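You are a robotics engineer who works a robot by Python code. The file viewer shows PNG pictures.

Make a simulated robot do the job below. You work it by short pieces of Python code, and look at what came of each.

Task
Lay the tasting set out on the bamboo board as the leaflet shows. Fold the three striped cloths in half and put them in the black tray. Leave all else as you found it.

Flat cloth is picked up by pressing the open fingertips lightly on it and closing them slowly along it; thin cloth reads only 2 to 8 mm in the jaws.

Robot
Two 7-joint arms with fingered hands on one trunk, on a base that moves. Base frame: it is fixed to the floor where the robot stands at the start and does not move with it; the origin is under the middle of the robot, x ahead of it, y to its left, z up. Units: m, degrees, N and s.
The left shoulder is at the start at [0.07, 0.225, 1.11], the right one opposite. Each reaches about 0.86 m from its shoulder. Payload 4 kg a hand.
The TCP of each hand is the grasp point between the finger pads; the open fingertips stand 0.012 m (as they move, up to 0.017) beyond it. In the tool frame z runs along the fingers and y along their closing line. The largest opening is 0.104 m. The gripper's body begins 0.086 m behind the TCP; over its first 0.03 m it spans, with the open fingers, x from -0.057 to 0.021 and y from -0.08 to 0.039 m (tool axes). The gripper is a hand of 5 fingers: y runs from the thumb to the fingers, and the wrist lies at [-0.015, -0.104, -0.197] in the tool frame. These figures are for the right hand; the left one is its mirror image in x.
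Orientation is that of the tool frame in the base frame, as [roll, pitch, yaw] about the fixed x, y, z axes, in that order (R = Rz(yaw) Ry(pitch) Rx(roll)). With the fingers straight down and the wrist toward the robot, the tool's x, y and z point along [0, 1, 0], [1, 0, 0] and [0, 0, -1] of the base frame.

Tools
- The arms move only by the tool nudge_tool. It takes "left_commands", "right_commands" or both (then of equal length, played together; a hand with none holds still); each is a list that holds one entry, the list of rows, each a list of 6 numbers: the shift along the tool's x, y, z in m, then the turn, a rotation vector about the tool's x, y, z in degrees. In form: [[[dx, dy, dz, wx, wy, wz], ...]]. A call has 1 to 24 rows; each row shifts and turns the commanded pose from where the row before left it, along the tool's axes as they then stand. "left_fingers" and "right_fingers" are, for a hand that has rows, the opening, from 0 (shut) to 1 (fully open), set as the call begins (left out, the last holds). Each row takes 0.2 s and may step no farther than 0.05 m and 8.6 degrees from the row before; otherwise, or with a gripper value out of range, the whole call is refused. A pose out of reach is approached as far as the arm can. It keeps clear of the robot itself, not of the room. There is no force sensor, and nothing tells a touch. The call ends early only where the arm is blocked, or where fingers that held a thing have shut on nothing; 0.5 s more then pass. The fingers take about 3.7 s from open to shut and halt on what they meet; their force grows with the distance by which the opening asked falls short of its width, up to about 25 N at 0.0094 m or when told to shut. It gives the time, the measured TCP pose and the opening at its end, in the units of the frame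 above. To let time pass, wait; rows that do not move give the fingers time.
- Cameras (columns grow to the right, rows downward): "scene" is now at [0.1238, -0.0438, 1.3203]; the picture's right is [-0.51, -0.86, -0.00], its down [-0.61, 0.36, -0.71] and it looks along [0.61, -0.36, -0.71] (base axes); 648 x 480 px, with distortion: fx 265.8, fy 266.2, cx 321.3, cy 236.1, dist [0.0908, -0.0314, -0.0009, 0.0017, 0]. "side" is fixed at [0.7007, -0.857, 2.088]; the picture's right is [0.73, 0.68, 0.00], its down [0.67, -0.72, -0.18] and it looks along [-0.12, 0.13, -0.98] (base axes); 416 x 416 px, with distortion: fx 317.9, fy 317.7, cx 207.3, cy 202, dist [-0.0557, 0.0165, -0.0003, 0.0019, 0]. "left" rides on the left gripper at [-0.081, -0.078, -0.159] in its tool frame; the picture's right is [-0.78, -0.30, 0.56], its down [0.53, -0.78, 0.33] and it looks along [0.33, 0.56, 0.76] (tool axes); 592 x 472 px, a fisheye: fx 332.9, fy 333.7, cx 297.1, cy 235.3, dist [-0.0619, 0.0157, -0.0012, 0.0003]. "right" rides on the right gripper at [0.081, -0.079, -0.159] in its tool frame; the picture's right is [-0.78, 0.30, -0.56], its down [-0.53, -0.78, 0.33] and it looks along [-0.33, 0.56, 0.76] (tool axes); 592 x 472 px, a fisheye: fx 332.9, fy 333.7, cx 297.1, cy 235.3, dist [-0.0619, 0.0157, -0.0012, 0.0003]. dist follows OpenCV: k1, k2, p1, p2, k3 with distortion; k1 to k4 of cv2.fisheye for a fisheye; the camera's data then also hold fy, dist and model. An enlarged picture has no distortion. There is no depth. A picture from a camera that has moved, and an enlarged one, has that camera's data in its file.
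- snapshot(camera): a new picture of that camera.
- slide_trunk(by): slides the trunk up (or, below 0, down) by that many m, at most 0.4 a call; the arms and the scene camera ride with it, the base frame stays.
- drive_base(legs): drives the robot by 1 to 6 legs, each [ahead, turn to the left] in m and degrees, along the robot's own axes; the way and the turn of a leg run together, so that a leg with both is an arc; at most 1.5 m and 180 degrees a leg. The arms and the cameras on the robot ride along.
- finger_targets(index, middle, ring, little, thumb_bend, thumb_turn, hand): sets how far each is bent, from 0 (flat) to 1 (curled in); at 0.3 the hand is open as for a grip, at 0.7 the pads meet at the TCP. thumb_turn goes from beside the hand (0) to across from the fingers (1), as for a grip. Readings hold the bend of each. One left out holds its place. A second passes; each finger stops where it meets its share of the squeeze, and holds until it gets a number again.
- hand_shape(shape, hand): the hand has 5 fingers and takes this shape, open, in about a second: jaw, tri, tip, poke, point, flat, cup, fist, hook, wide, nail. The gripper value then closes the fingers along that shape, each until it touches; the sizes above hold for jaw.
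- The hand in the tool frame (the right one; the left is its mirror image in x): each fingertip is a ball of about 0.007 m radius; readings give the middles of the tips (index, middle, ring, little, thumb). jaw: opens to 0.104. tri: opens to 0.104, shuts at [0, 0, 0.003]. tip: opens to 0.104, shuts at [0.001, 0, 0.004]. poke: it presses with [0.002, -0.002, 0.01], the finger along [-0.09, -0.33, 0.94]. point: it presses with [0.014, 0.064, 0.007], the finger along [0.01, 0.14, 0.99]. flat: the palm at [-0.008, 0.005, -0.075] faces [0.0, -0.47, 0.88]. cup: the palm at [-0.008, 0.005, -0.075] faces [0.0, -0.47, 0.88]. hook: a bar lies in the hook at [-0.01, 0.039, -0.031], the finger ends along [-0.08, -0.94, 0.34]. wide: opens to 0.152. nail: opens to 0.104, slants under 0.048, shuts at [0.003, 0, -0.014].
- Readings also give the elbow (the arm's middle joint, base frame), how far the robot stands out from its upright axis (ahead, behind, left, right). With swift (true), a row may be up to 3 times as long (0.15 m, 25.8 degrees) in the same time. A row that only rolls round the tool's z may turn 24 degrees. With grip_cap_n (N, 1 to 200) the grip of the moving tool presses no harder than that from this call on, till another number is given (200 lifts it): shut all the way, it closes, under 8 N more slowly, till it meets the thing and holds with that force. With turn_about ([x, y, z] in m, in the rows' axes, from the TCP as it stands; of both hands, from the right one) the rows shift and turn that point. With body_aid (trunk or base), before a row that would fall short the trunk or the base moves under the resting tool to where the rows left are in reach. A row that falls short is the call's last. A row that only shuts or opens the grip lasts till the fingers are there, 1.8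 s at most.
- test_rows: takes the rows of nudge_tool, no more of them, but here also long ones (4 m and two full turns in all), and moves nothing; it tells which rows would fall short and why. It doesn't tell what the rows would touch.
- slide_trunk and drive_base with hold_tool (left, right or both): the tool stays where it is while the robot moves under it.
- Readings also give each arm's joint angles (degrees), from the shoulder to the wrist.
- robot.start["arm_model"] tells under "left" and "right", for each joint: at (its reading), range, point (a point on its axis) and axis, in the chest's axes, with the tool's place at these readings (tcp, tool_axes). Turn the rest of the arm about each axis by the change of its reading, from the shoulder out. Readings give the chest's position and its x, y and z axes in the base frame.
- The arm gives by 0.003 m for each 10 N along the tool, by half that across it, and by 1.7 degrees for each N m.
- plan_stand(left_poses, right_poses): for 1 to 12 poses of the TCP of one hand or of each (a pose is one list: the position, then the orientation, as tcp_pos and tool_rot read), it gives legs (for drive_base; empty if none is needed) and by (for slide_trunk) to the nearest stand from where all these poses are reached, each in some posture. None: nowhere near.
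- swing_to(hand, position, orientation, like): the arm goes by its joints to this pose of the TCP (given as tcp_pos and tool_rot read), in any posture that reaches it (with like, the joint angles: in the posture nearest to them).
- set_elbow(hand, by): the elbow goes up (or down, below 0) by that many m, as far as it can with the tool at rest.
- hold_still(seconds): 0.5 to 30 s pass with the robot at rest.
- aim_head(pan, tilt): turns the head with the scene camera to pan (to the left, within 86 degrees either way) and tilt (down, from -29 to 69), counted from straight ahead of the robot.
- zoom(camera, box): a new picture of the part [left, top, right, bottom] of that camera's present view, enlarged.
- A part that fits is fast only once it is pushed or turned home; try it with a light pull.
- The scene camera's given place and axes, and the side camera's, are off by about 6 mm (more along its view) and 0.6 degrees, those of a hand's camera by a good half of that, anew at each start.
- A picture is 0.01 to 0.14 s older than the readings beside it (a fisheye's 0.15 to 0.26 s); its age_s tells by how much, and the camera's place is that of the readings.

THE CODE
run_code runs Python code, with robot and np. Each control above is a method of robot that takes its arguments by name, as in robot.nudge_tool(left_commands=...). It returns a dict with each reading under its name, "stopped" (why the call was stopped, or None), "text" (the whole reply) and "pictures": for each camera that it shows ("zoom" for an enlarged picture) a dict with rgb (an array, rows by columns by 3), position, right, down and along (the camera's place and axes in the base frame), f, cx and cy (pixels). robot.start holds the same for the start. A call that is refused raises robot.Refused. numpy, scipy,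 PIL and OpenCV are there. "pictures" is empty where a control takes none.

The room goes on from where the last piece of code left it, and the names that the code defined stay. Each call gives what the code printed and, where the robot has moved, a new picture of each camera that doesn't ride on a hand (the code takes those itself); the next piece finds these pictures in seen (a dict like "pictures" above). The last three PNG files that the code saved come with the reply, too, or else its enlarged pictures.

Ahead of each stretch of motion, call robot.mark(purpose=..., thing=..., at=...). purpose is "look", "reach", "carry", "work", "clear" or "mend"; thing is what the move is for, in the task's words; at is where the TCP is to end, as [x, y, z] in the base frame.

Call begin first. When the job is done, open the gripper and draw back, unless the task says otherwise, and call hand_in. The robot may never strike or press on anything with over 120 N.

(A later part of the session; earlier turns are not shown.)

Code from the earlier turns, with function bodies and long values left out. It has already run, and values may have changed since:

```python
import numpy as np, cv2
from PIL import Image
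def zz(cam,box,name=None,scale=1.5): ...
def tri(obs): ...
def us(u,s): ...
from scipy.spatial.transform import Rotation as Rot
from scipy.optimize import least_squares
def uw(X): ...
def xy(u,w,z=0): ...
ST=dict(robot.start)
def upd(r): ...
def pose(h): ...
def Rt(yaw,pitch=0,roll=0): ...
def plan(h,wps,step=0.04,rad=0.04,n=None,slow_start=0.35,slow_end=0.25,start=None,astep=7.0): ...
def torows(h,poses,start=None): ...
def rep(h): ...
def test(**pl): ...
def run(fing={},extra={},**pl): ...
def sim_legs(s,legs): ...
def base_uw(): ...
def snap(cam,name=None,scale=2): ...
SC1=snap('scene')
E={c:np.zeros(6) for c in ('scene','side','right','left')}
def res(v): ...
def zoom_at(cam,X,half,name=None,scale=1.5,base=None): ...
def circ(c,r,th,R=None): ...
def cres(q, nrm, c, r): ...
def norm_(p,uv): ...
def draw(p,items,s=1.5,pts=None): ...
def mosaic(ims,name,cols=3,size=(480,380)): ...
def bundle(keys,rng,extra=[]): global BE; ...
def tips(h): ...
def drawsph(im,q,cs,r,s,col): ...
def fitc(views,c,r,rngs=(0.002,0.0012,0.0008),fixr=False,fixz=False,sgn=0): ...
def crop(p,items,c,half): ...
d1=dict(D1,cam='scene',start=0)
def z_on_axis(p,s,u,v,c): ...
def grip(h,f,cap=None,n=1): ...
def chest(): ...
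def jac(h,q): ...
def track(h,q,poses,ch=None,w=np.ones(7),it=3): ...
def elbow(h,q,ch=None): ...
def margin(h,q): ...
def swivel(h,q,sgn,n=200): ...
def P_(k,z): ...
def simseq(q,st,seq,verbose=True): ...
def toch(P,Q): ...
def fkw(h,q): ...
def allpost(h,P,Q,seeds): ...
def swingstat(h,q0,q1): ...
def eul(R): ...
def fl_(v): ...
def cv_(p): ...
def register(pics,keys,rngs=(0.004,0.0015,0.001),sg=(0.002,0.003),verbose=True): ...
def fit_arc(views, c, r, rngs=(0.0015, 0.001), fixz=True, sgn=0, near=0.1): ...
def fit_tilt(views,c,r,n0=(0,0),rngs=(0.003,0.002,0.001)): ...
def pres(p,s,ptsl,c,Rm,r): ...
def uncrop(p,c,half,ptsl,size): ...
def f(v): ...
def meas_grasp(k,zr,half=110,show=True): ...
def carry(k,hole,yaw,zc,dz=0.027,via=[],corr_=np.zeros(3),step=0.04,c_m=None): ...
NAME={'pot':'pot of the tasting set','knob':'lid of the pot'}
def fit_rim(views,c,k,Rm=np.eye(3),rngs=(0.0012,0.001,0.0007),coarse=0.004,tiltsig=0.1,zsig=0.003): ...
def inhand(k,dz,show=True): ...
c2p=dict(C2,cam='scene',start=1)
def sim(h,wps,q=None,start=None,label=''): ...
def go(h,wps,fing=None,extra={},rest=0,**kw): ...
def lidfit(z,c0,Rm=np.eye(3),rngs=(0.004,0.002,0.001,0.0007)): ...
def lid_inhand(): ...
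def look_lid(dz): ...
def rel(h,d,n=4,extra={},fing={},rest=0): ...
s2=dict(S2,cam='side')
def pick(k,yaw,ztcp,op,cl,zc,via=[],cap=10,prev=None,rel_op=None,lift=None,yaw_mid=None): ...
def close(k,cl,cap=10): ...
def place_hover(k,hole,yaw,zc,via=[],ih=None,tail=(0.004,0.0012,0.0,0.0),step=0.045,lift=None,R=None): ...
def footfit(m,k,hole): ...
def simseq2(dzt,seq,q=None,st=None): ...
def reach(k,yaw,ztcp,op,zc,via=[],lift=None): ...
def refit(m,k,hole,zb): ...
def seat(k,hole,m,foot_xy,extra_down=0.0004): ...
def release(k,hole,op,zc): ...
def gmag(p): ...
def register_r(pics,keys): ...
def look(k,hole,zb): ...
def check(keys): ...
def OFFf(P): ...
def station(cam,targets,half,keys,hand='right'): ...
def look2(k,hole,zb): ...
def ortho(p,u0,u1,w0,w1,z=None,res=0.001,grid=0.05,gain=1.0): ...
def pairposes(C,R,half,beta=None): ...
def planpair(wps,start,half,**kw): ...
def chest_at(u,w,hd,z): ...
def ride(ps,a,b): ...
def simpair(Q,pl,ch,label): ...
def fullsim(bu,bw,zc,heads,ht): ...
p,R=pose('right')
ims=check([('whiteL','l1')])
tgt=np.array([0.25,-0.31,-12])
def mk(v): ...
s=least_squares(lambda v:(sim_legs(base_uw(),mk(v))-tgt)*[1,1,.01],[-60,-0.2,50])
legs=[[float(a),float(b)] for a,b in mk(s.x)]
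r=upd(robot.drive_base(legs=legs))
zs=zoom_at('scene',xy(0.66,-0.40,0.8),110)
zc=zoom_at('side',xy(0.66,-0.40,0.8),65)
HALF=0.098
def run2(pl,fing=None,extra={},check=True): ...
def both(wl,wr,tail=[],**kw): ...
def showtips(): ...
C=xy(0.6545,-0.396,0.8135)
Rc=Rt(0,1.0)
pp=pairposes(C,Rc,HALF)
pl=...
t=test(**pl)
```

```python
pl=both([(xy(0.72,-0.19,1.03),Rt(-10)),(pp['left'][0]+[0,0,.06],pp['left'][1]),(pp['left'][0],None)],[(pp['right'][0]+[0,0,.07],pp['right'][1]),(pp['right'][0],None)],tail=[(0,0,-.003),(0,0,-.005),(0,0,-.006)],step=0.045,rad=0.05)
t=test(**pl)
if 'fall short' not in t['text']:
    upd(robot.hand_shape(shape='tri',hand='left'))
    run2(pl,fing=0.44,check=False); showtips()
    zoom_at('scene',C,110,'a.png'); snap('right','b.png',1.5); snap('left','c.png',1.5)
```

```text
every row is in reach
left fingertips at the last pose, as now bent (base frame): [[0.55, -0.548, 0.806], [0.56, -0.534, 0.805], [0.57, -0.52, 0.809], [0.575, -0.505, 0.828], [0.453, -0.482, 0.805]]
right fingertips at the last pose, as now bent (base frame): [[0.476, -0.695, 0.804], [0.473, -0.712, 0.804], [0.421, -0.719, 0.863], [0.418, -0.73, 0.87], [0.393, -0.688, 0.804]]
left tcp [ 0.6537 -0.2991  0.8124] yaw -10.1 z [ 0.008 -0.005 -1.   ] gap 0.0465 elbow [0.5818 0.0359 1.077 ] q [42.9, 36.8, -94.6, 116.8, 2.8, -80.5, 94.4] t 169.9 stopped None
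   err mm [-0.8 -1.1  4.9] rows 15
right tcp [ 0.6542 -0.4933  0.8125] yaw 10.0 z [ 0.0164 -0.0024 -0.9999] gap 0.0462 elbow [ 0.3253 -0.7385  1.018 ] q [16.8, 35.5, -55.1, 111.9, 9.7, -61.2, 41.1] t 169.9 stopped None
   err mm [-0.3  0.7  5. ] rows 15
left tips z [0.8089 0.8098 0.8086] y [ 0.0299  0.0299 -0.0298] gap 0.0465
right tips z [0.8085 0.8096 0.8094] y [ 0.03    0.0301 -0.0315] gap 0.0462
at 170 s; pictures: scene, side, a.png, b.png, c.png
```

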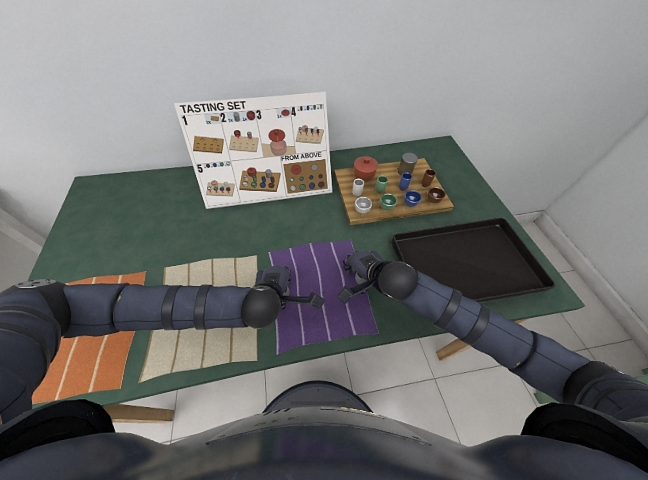

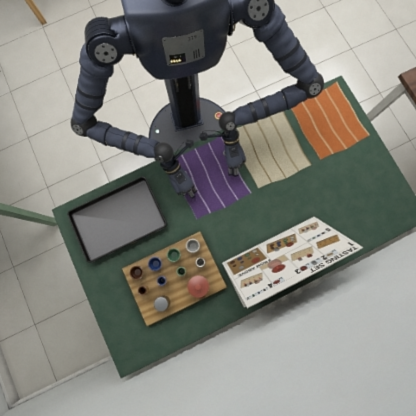

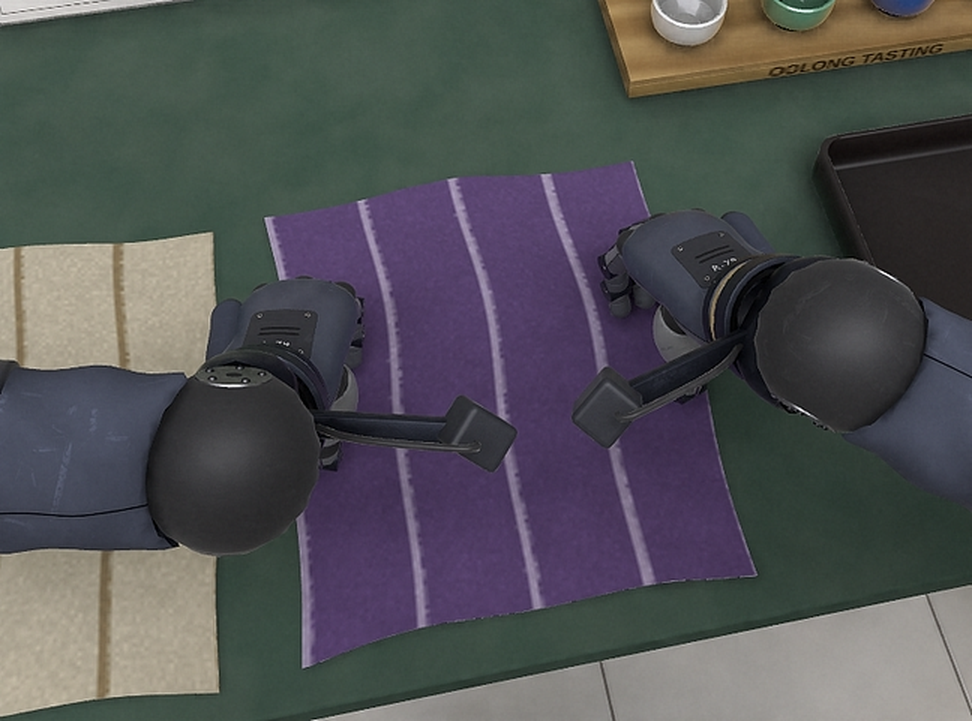

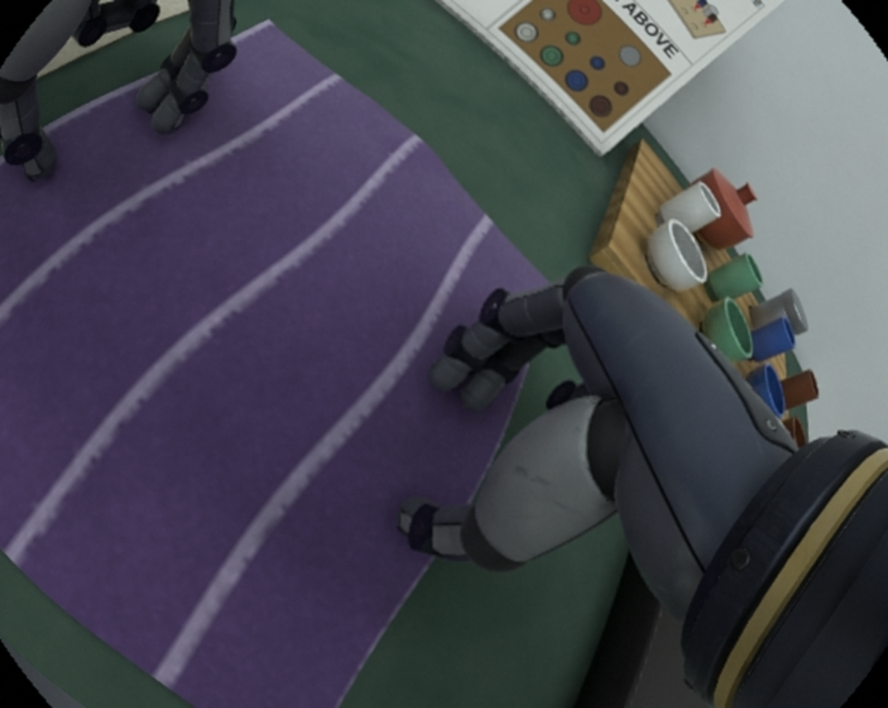

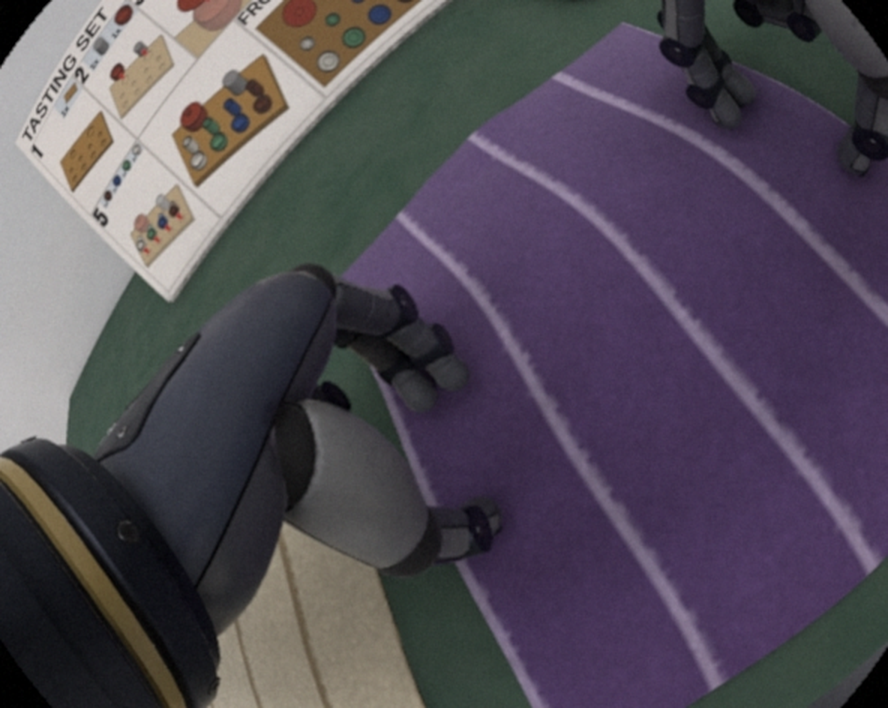

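```python
r=upd(robot.nudge_tool(left_commands=[[[0,0,-0.0025,0,0,0]]],right_commands=[[[0,0,-0.0025,0,0,0]]])); rep('left'); rep('right'); showtips()
```

```text
left tcp [ 0.6542 -0.2986  0.8126] yaw -10.1 z [ 0.0086 -0.0015 -1.    ] gap 0.0465 elbow [0.5814 0.0369 1.077 ] q [42.9, 36.9, -94.6, 117.0, 2.8, -80.7, 94.4] t 170.6 stopped None
right tcp [ 0.6548 -0.4936  0.8131] yaw 10.0 z [ 0.0147 -0.0027 -0.9999] gap 0.0453 elbow [ 0.3253 -0.7385  1.018 ] q [16.8, 35.5, -55.0, 112.1, 9.8, -61.4, 41.1] t 170.6 stopped None
left tips z [0.8091 0.8101 0.8095] y [ 0.0299  0.0299 -0.0314] gap 0.0465
right tips z [0.8091 0.8102 0.8098] y [ 0.03    0.0301 -0.0312] gap 0.0453
at 171 s; pictures: scene, side
```

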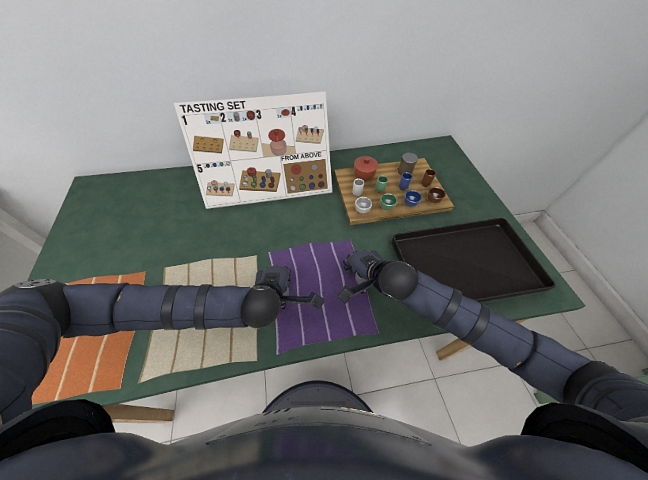

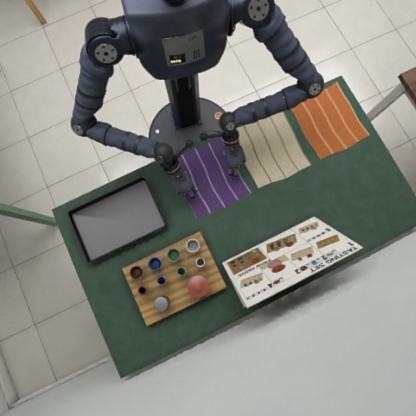

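```python
robot.mark(purpose='work',thing='purple striped cloth',at=fl_(pp['right'][0]+[0,0,0.17]))
z6=[[0.]*6]*10
r=upd(robot.nudge_tool(left_commands=[z6],right_commands=[z6],left_fingers=0.0,right_fingers=0.0,grip_cap_n=25)); rep('left'); rep('right'); showtips()
zs=zoom_at('scene',C,110,'a.png'); snap('right','b.png',1.5); snap('left','c.png',1.5)
```

```text
left tcp [ 0.6538 -0.2981  0.8134] yaw -10.1 z [ 0.012  -0.0021 -0.9999] gap 0.0 elbow [0.5805 0.0365 1.077 ] q [42.8, 37.0, -94.6, 117.3, 2.4, -81.0, 94.4] t 174.2 stopped stopped in row 1 (right hand): the held thing left the tool; the commanded pose is now the measured one
right tcp [ 0.6545 -0.4944  0.8131] yaw 10.0 z [ 0.0198 -0.0018 -0.9998] gap 0.0 elbow [ 0.3248 -0.7397  1.018 ] q [16.6, 35.7, -54.9, 112.3, 9.5, -61.2, 41.2] t 174.2 stopped stopped in row 1 (right hand): the held thing left the tool; the commanded pose is now the measured one
left tips z [0.8101 0.8093 0.8095] y [ 0.002  -0.0002 -0.0068] gap 0.0
right tips z [0.8088 0.8112 0.8109] y [ 0.0011 -0.0047 -0.0039] gap 0.0
at 176 s; pictures: scene, side, a.png, b.png, c.png
```

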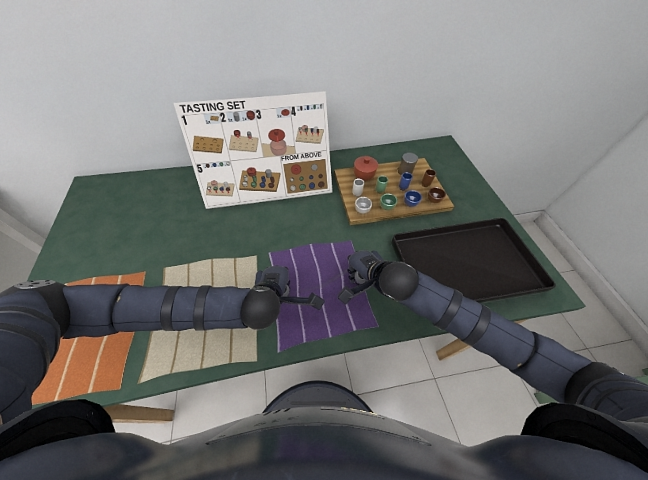

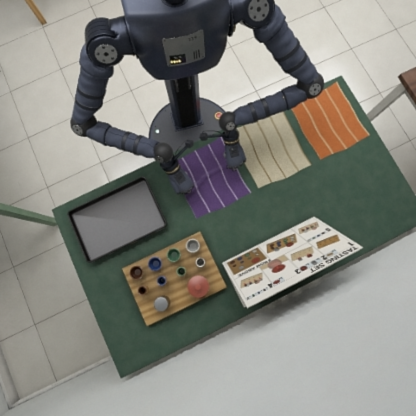

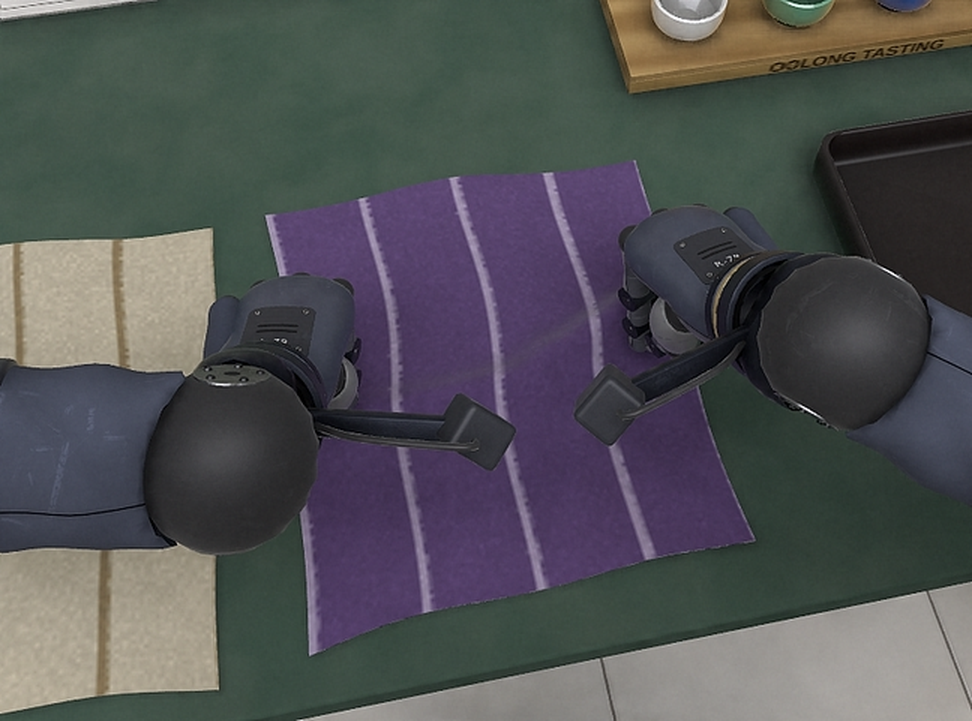

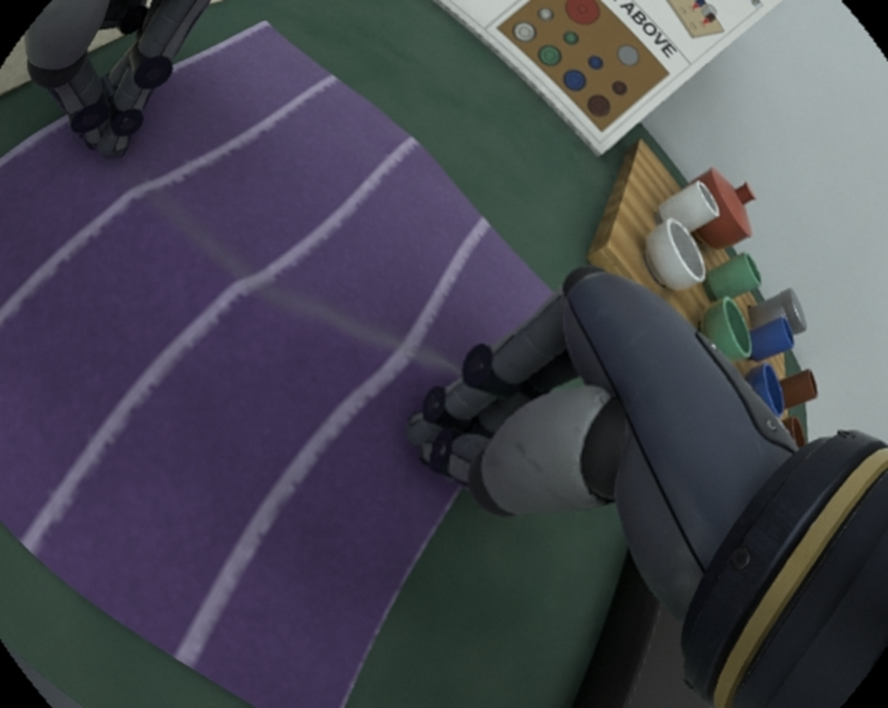

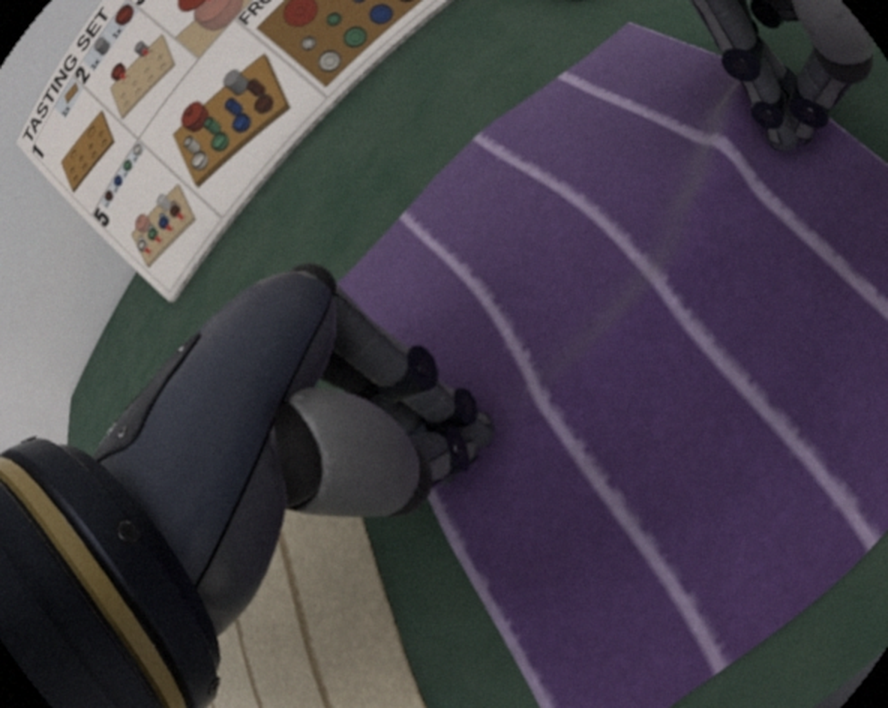

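```python
robot.mark(purpose='mend',thing='purple striped cloth',at=fl_(pp['right'][0]))
zr_=zoom_at('right',pose('left')[0],60,'b.png'); zl_=zoom_at('left',pose('right')[0],60,'c.png')
up=[[0,0,-0.006,0,0,0],[0,0,-0.008,0,0,0],[0,0,-0.003,0,0,0]]
upd(robot.nudge_tool(left_commands=[up],right_commands=[up]))
upd(robot.hand_shape(shape='jaw',hand='left')); upd(robot.hand_shape(shape='jaw',hand='right')); rep('left'); rep('right')
print(ST['left_fingertips'],ST['right_fingertips'])
zs=zoom_at('scene',C,110); zc=zoom_at('side',C,65)
mosaic([ortho(p_,0.47,0.85,-0.60,-0.2,res=0.0007,gain=1.4) for p_ in (zs,zc)],'a.png',2,(572,544))
```

```text
left tcp [ 0.6546 -0.2983  0.8285] yaw -10.1 z [ 0.0137 -0.0024 -0.9999] gap 0.0969 elbow [0.5829 0.0385 1.081 ] q [43.6, 37.5, -93.6, 119.7, 3.7, -82.9, 93.5] t 181.0 stopped None
right tcp [ 0.6549 -0.4944  0.8295] yaw 10.0 z [ 0.0198 -0.0018 -0.9998] gap 0.0975 elbow [ 0.3268 -0.7422  1.021 ] q [17.3, 36.2, -54.3, 114.9, 10.8, -63.7, 41.0] t 181.0 stopped None
[[-0.0056, 0.0591, 0.0038], [0.0109, 0.059, 0.0039], [0.0277, 0.0587, -0.0004], [0.043, 0.0568, -0.0192], [0.0004, -0.059, 0.0008]] [[0.0084, 0.0528, 0.0048], [-0.0122, 0.0574, 0.005], [-0.0278, 0.0547, 0.0028], [-0.0429, 0.0453, -0.0134], [0.0006, -0.059, 0.0017]]
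at 182 s; pictures: scene, side, b.png, c.png, a.png
```

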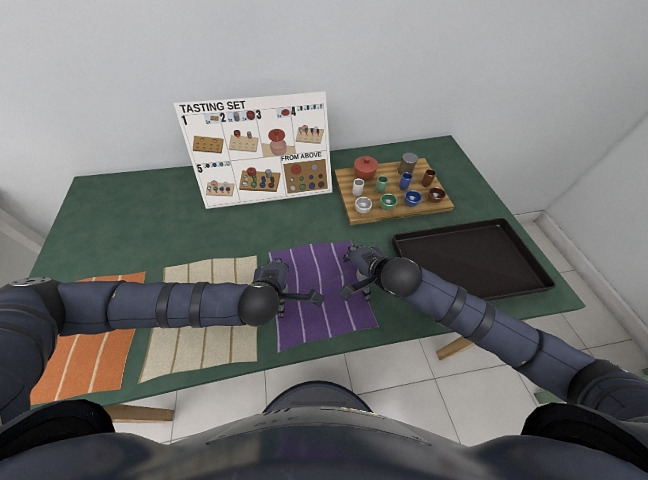

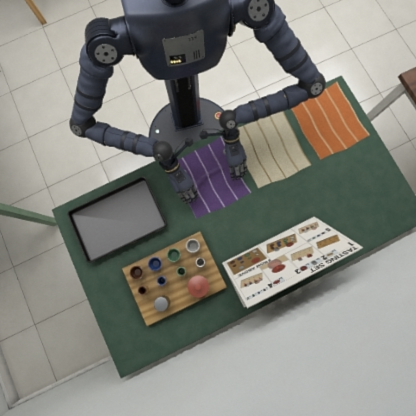

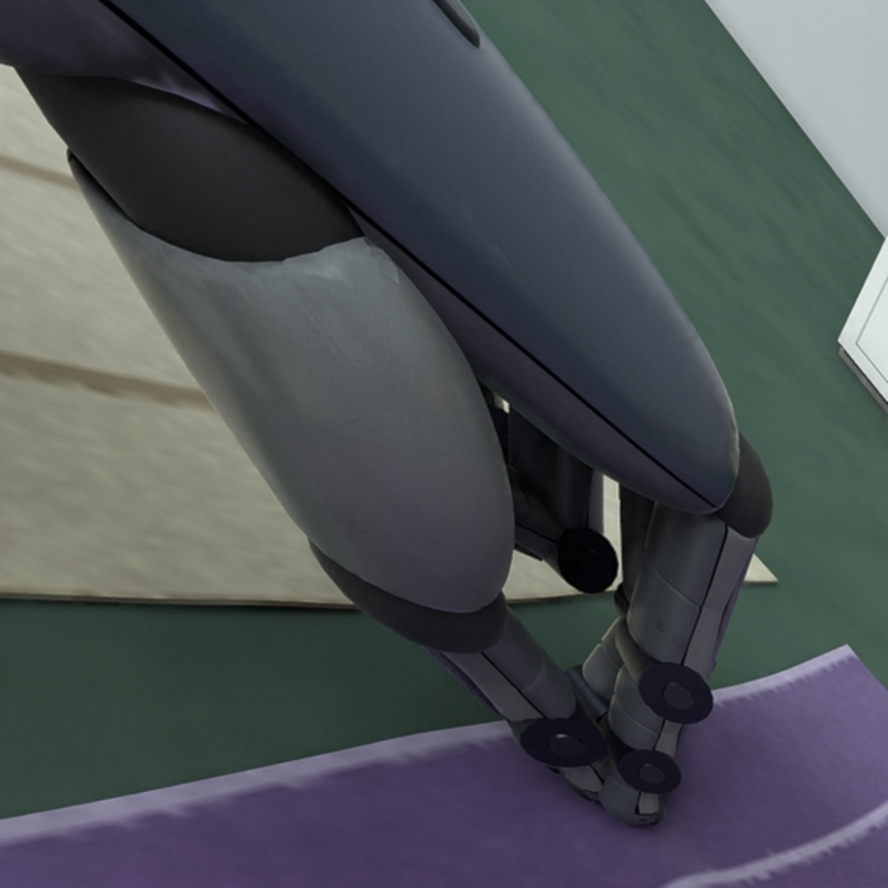

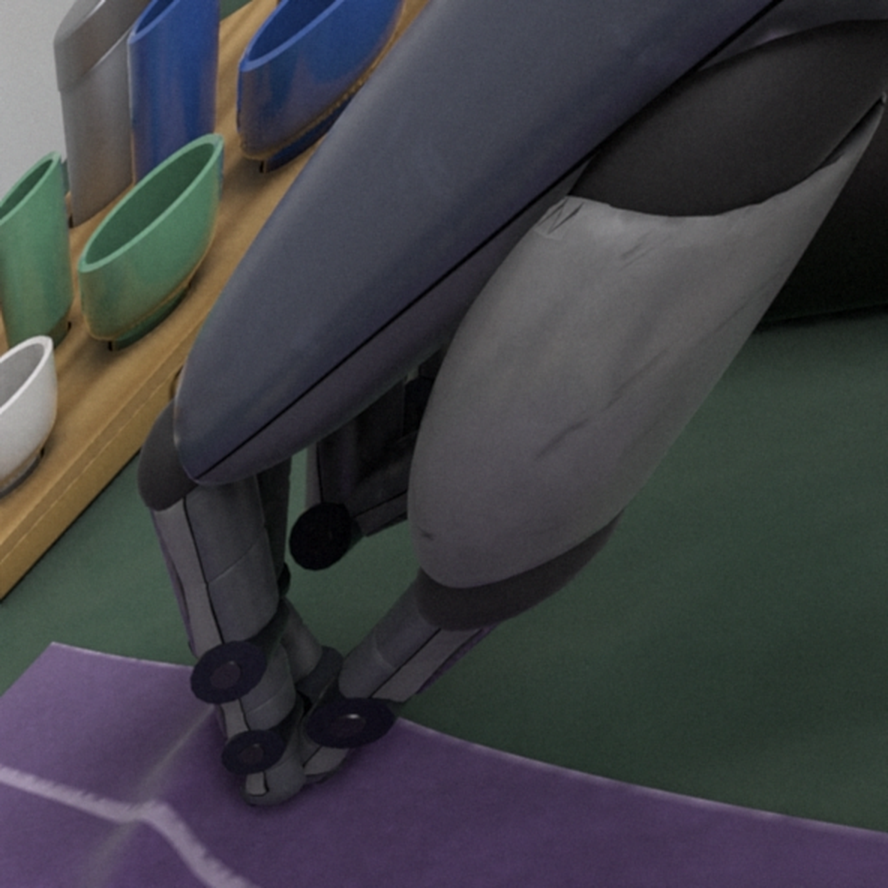

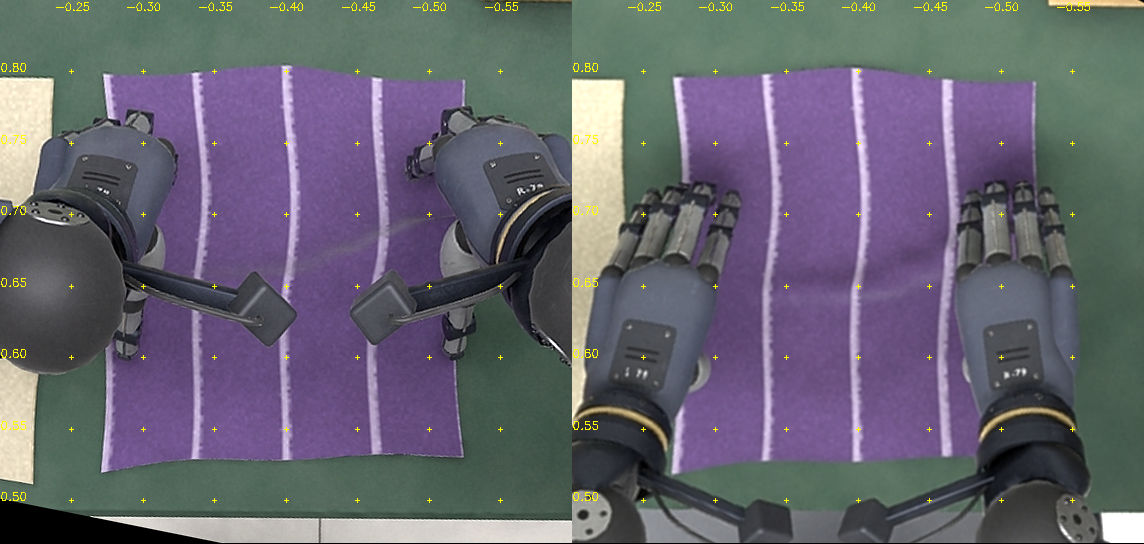

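```python
showtips()
print(ST.keys())
```

```text
left tips z [0.8255 0.8254 0.8269] y [ 0.0591  0.059  -0.059 ] gap 0.0969
right tips z [0.8257 0.8257 0.8267] y [ 0.0528  0.0574 -0.059 ] gap 0.0975
dict_keys(['stopped', 'text', 'clock', 'left_tcp_pos', 'left_tool_rot', 'left_finger_gap', 'left_shape', 'left_bend', 'left_fingertips', 'left_joint angles', 'left_elbow', 'right_tcp_pos', 'right_tool_rot', 'right_finger_gap', 'right_shape', 'right_bend', 'right_fingertips', 'right_joint angles', 'right_elbow', 'trunk travel left (down, up)', 'robot x, y, heading', 'stands out', 'chest position', 'chest axes', 'head pan, tilt', 'pictures', 'arm_model', "left joints allow a turn about the tool's z of", "right joints allow a turn about the tool's z of", 'stopped in row 1 (right hand)'])
at 182 s; pictures: none, as the robot has not moved
```

```python
ps=snap('scene','s.png',2); pl_=snap('left'); pr_=snap('right'); pd=snap('side')
mosaic([pl_['rgb'],pr_['rgb']],'h.png',2,(888,708))
Image.fromarray(ortho(pd,0.45,0.9,-1.05,0.4,res=0.001)).save('o.png')
print(ST['text'])
print(np.array(ST['left_fingertips']),np.array(ST['right_fingertips']))
for h in ('left','right'): print(h,[uw(t).round(4) for t in tips(h)])
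```

```text
Traceback (most recent call last):
  File "code95", line 3, in <module>
    Image.fromarray(ortho(pd,0.45,0.9,-1.05,0.4,res=0.001)).save('o.png')
                    ~~~~~^^^^^^^^^^^^^^^^^^^^^^^^^^^^^^^^^
  File "code84", line 10, in ortho
    P=Ug[...,None]*U+Wg[...,None]*W+np.array([0,0,z]); a=proj(cv_(p),P.reshape(-1,3)).reshape(Ug.shape+(2,)).astype(np.float32)
                                                              ~~~^^^
  File "code27", line 4, in cv_
    return corr(p,E[p['cam']],BE if p.get('start') else None)
                    ~^^^^^^^
KeyError: 'cam'
at 185 s; pictures: s.png, h.png
```

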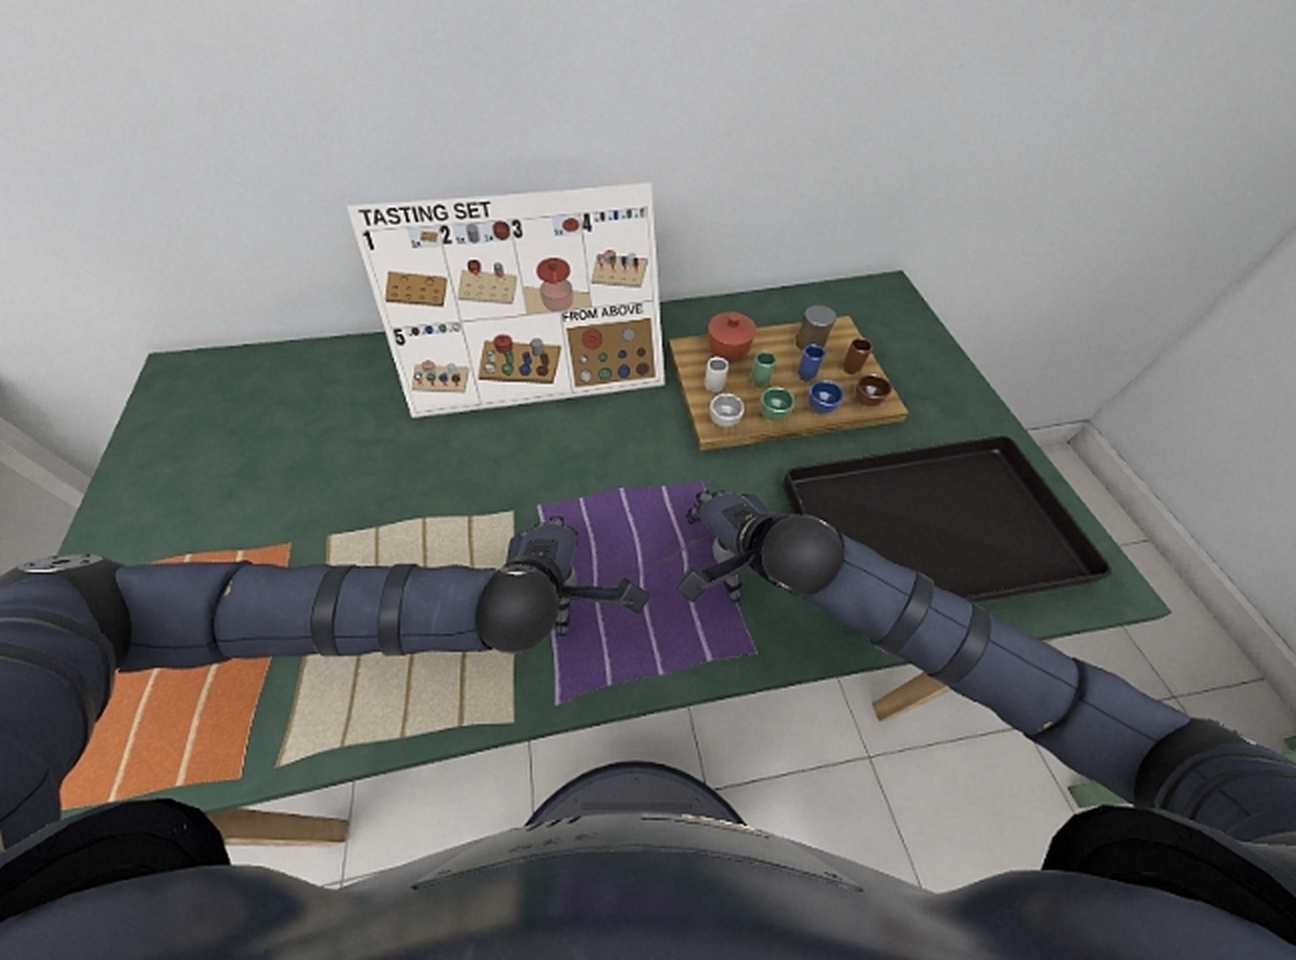

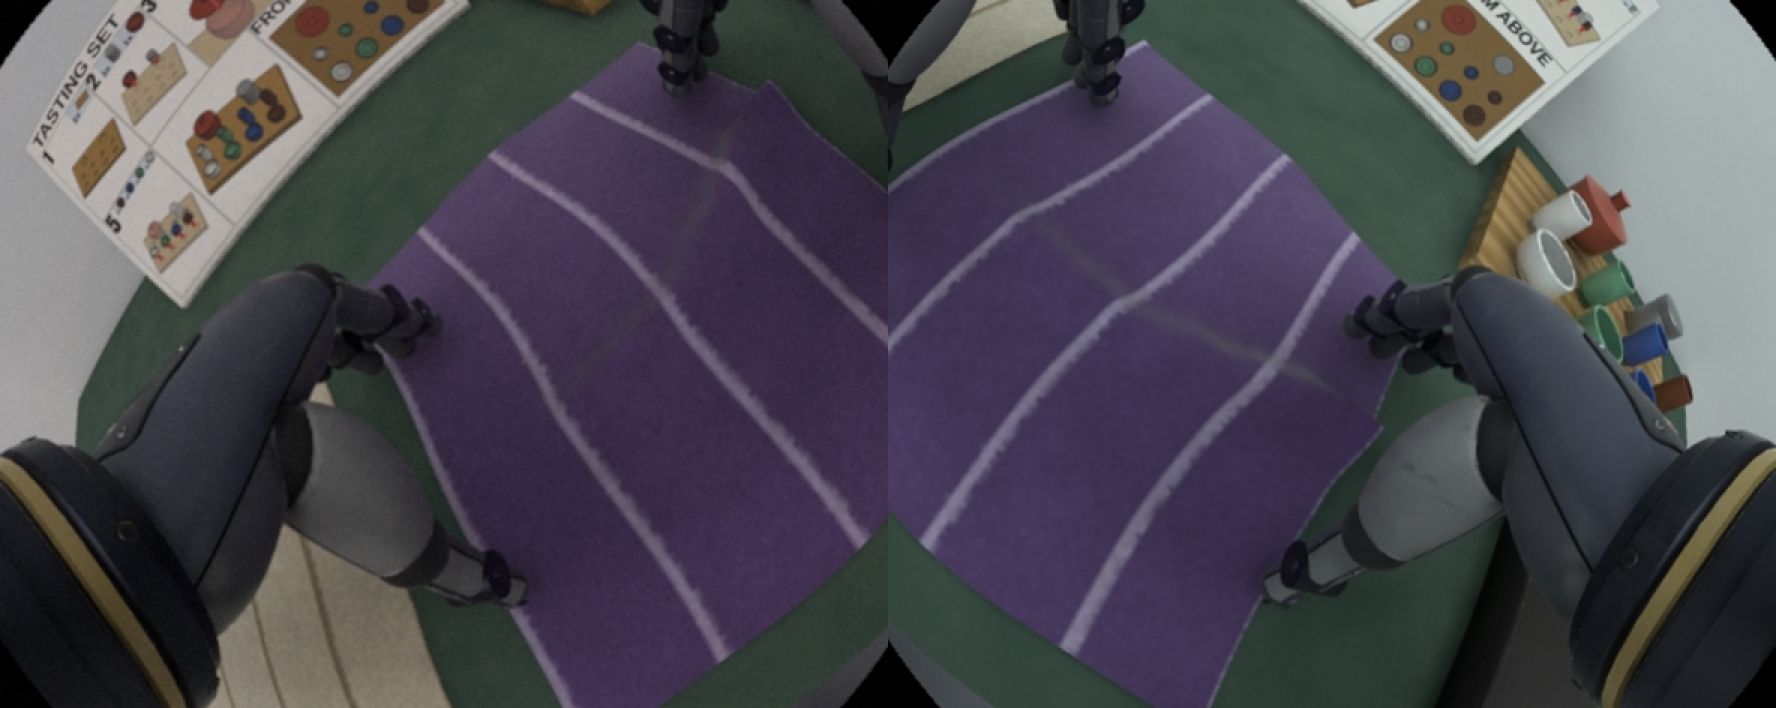

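```python
for p,c in ((ps,'scene'),(pl_,'left'),(pr_,'right'),(pd,'side')): p['cam']=c
print(E)
a=ortho(pl_,0.48,0.84,-0.58,-0.22,res=0.0005,gain=1.5); b=ortho(pr_,0.48,0.84,-0.58,-0.22,res=0.0005,gain=1.5)
Image.fromarray(np.hstack([a,b])).save('o.png')
Image.fromarray(ortho(pd,0.45,0.9,-1.05,0.4,res=0.001)).save('o2.png')
print(ST['text'])
print(np.array(ST['left_fingertips']),np.array(ST['right_fingertips']))
for h in ('left','right'): print(h,[uw(t).round(4) for t in tips(h)])
```

```text
{'scene': array([ 0.0019,  0.0041, -0.0027, -0.0044,  0.009 , -0.0074]), 'side': array([-0.0005,  0.0001, -0.0055, -0.0006, -0.0037,  0.0073]), 'right': array([ 0.0041,  0.0032,  0.0004, -0.0049, -0.0019,  0.0048]), 'left': array([ 0.0005, -0.0014,  0.003 , -0.0029, -0.0015,  0.0032])}
clock: 0.0
left_tcp_pos: [0.5695, -0.0189, 1.0482]
left_tool_rot: [-180.0, 0.0, 90.0]
left_finger_gap: 0.1038
left_shape: jaw
left_bend: [0.3, 0.3, 0.3, 0.3, 0.3, 0.97]
left_fingertips: [[-0.0069, 0.0576, 0.0034], [0.0107, 0.0586, 0.0043], [0.0278, 0.0604, -0.0004], [0.0433, 0.057, -0.0192], [0.0001, -0.0593, 0.0014]]
left_joint angles: [95.7, 13.3, -73.2, 91.4, 59.5, -98.3, 71.2]
left_elbow: [0.393, 0.283, 1.148]
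right_tcp_pos: [0.1901, -0.5871, 0.9556]
right_tool_rot: [-179.8, 0.2, 90.0]
right_finger_gap: 0.1038
right_shape: jaw
right_bend: [0.3, 0.3, 0.3, 0.3, 0.3, 0.97]
right_fingertips: [[0.0058, 0.058, 0.0031], [-0.0115, 0.0598, 0.0045], [-0.0279, 0.0583, 0.0], [-0.0427, 0.0568, -0.0194], [-0.0001, -0.0594, 0.0016]]
right_joint angles: [-42.9, 41.7, 93.2, 114.7, 87.0, -102.3, -24.3]
right_elbow: [-0.09, -0.459, 0.9401]
trunk travel left (down, up): [-0.605, 0.335]
robot x, y, heading: [-0.0008, 0.0023, -0.0]
stands out: [0.65, 0.27, 0.35, 0.65]
chest position: [0.0001, -0.0002, 1.1103]
chest axes: [[1.0, 0.0, -0.0001], [0.0, 1.0, 0.0002], [0.0001, -0.0002, 1.0]]
head pan, tilt: [-30.6, 44.9]
[[-0.0056  0.0591  0.0038]
 [ 0.0109  0.059   0.0039]
 [ 0.0277  0.0587 -0.0004]
 [ 0.043   0.0568 -0.0192]
 [ 0.0004 -0.059   0.0008]] [[ 0.0084  0.0528  0.0048]
 [-0.0122  0.0574  0.005 ]
 [-0.0278  0.0547  0.0028]
 [-0.0429  0.0453 -0.0134]
 [ 0.0006 -0.059   0.0017]]
left [array([ 0.7119, -0.3141,  0.8255]), array([ 0.7147, -0.2979,  0.8254]), array([ 0.7173, -0.2813,  0.8297]), array([ 0.7178, -0.2658,  0.8485]), array([ 0.5966, -0.2875,  0.8269])]
right [array([ 0.7055, -0.477 ,  0.8257]), array([ 0.7136, -0.4965,  0.8257]), array([ 0.7136, -0.5123,  0.8279]), array([ 0.7066, -0.5288,  0.844 ]), array([ 0.5967, -0.5041,  0.8267])]
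at 185 s; pictures: o.png, o2.png
```

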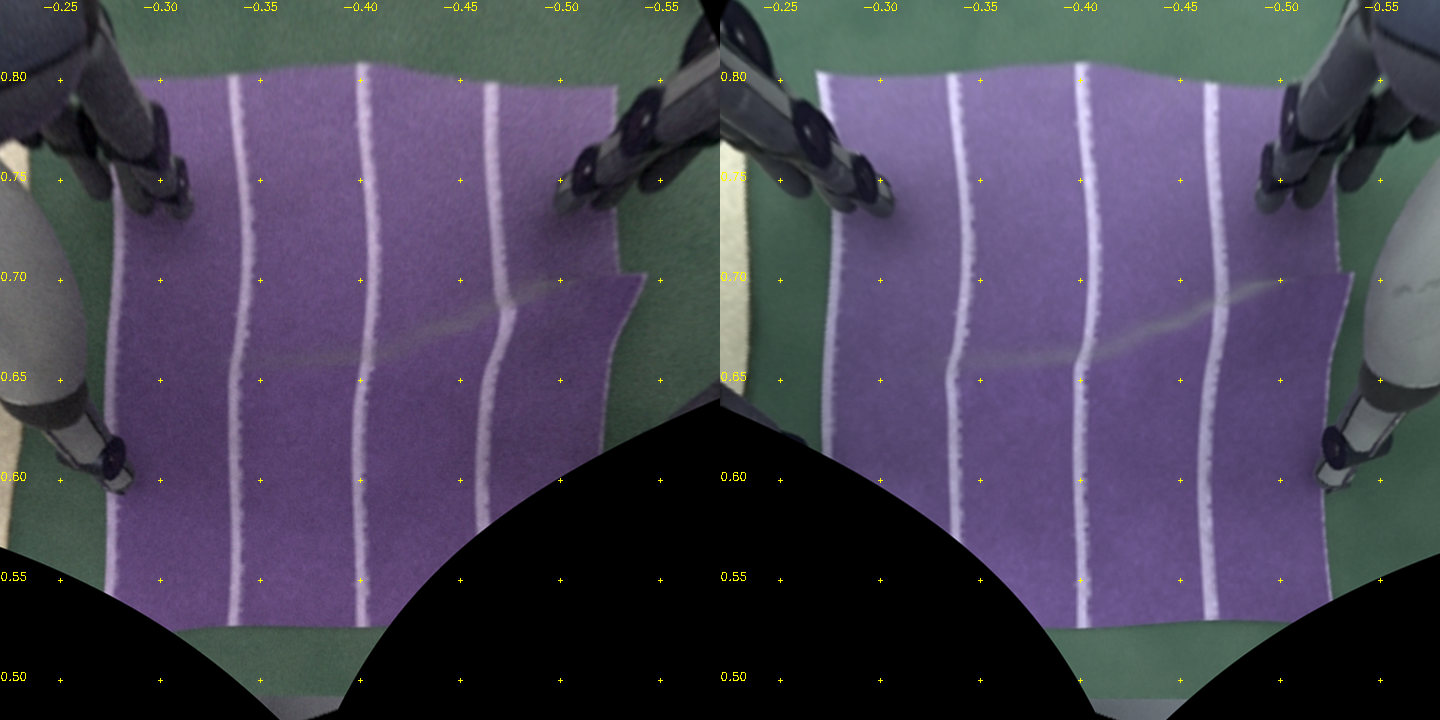

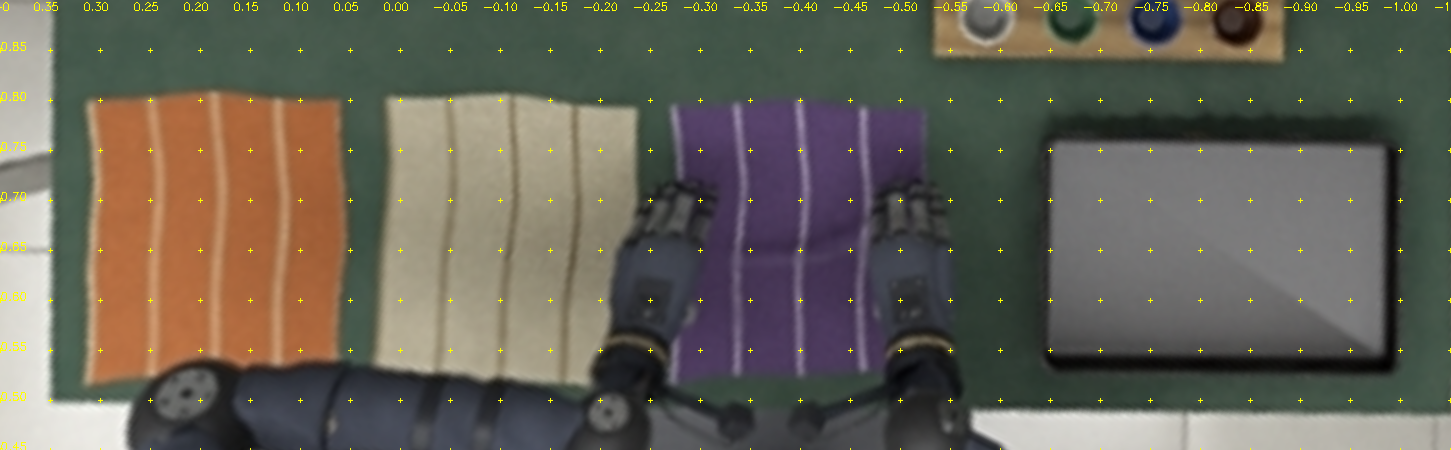

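```python
HALF=0.094
C=xy(0.658,-0.3955,0.8105)
pp=pairposes(C,Rt(0,0.5),HALF)
robot.mark(purpose='mend',thing='purple striped cloth',at=[float(x) for x in C])
pl={}
for h in ('left','right'):
    p,R=pose(h); q,Q=pp[h]
    pl[h]=[(np.r_[p[:2]+0.6*(q-p)[:2],q[2]+0.011],Q),(q+[0,0,0.005],Q),(q+[0,0,0.0015],Q),(q,Q),(q,Q)]
run2(pl)
def st2():
    for h in ('left','right'):
        p,R=pose(h); q,Q=CMD[h]
        print(h,'dz mm %.1f'%((p-q)[2]*1e3),'rot',np.degrees(Rot.from_matrix(Q.T@R).as_rotvec()).round(2),'gap',ST[h+'_finger_gap'],'tipz',tips(h)[[0,1,2,4],2].round(4),'y',np.array(ST[h+'_fingertips'])[[0,1,2,4],1],'z',np.array(ST[h+'_fingertips'])[[0,1,2,4],2])
CMD={h:pl[h][-1] for h in pl}; st2()
```

```text
left tcp [ 0.6576 -0.3016  0.8113] yaw -10.1 z [ 0.0137 -0.0024 -0.9999] gap 0.0969 elbow [0.5803 0.0343 1.074 ] q [42.3, 36.3, -93.8, 116.2, 2.3, -80.6, 93.8] t 186.4 stopped None
   err mm [-0.4 -0.1  0.8] rows 5
right tcp [ 0.6576 -0.4891  0.8115] yaw 10.0 z [ 0.0123  0.0004 -0.9999] gap 0.1017 elbow [ 0.328  -0.7342  1.015 ] q [16.9, 34.5, -54.9, 111.4, 9.7, -61.6, 40.8] t 186.4 stopped None
   err mm [-0.4  0.4  1. ] rows 5
left dz mm 0.8 rot [-0.31 -0.09  0.09] gap 0.0969 tipz [0.8083 0.8082 0.8125 0.8097] y [ 0.0591  0.059   0.0587 -0.059 ] z [ 0.0038  0.0039 -0.0004  0.0008]
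right dz mm 1.0 rot [-0.21 -0.01 -0.01] gap 0.1017 tipz [0.8091 0.8085 0.8119 0.8097] y [ 0.0593  0.0591  0.0601 -0.0604] z [0.0031 0.0037 0.0004 0.0011]
at 187 s; pictures: scene, side
```

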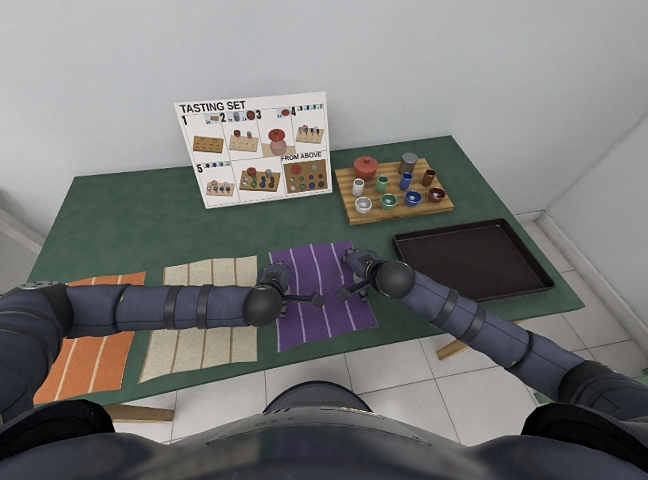

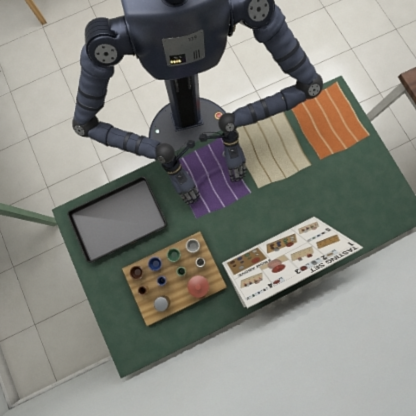

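```python
def hc():
    a=snap('left'); b=snap('right'); a['cam']='left'; b['cam']='right'; return a,b
def tipzooms(name='t.png',half=45):
    ims=[]
    for h in ('left','right'):
        for k in (0,4):
            ims.append(zoom_at(h,tips(h)[k]-OFFf(tips(h)[k]),half,None,1)['rgb'])
    mosaic(ims,name,2,(600,500))
a0,b0=hc()
mosaic([a0['rgb'],b0['rgb']],'h.png',2,(888,708))
tipzooms()
```

```text
(cam, X, half, name=None, scale=1.5, base=None)
at 187 s; pictures: h.png, t.png
```

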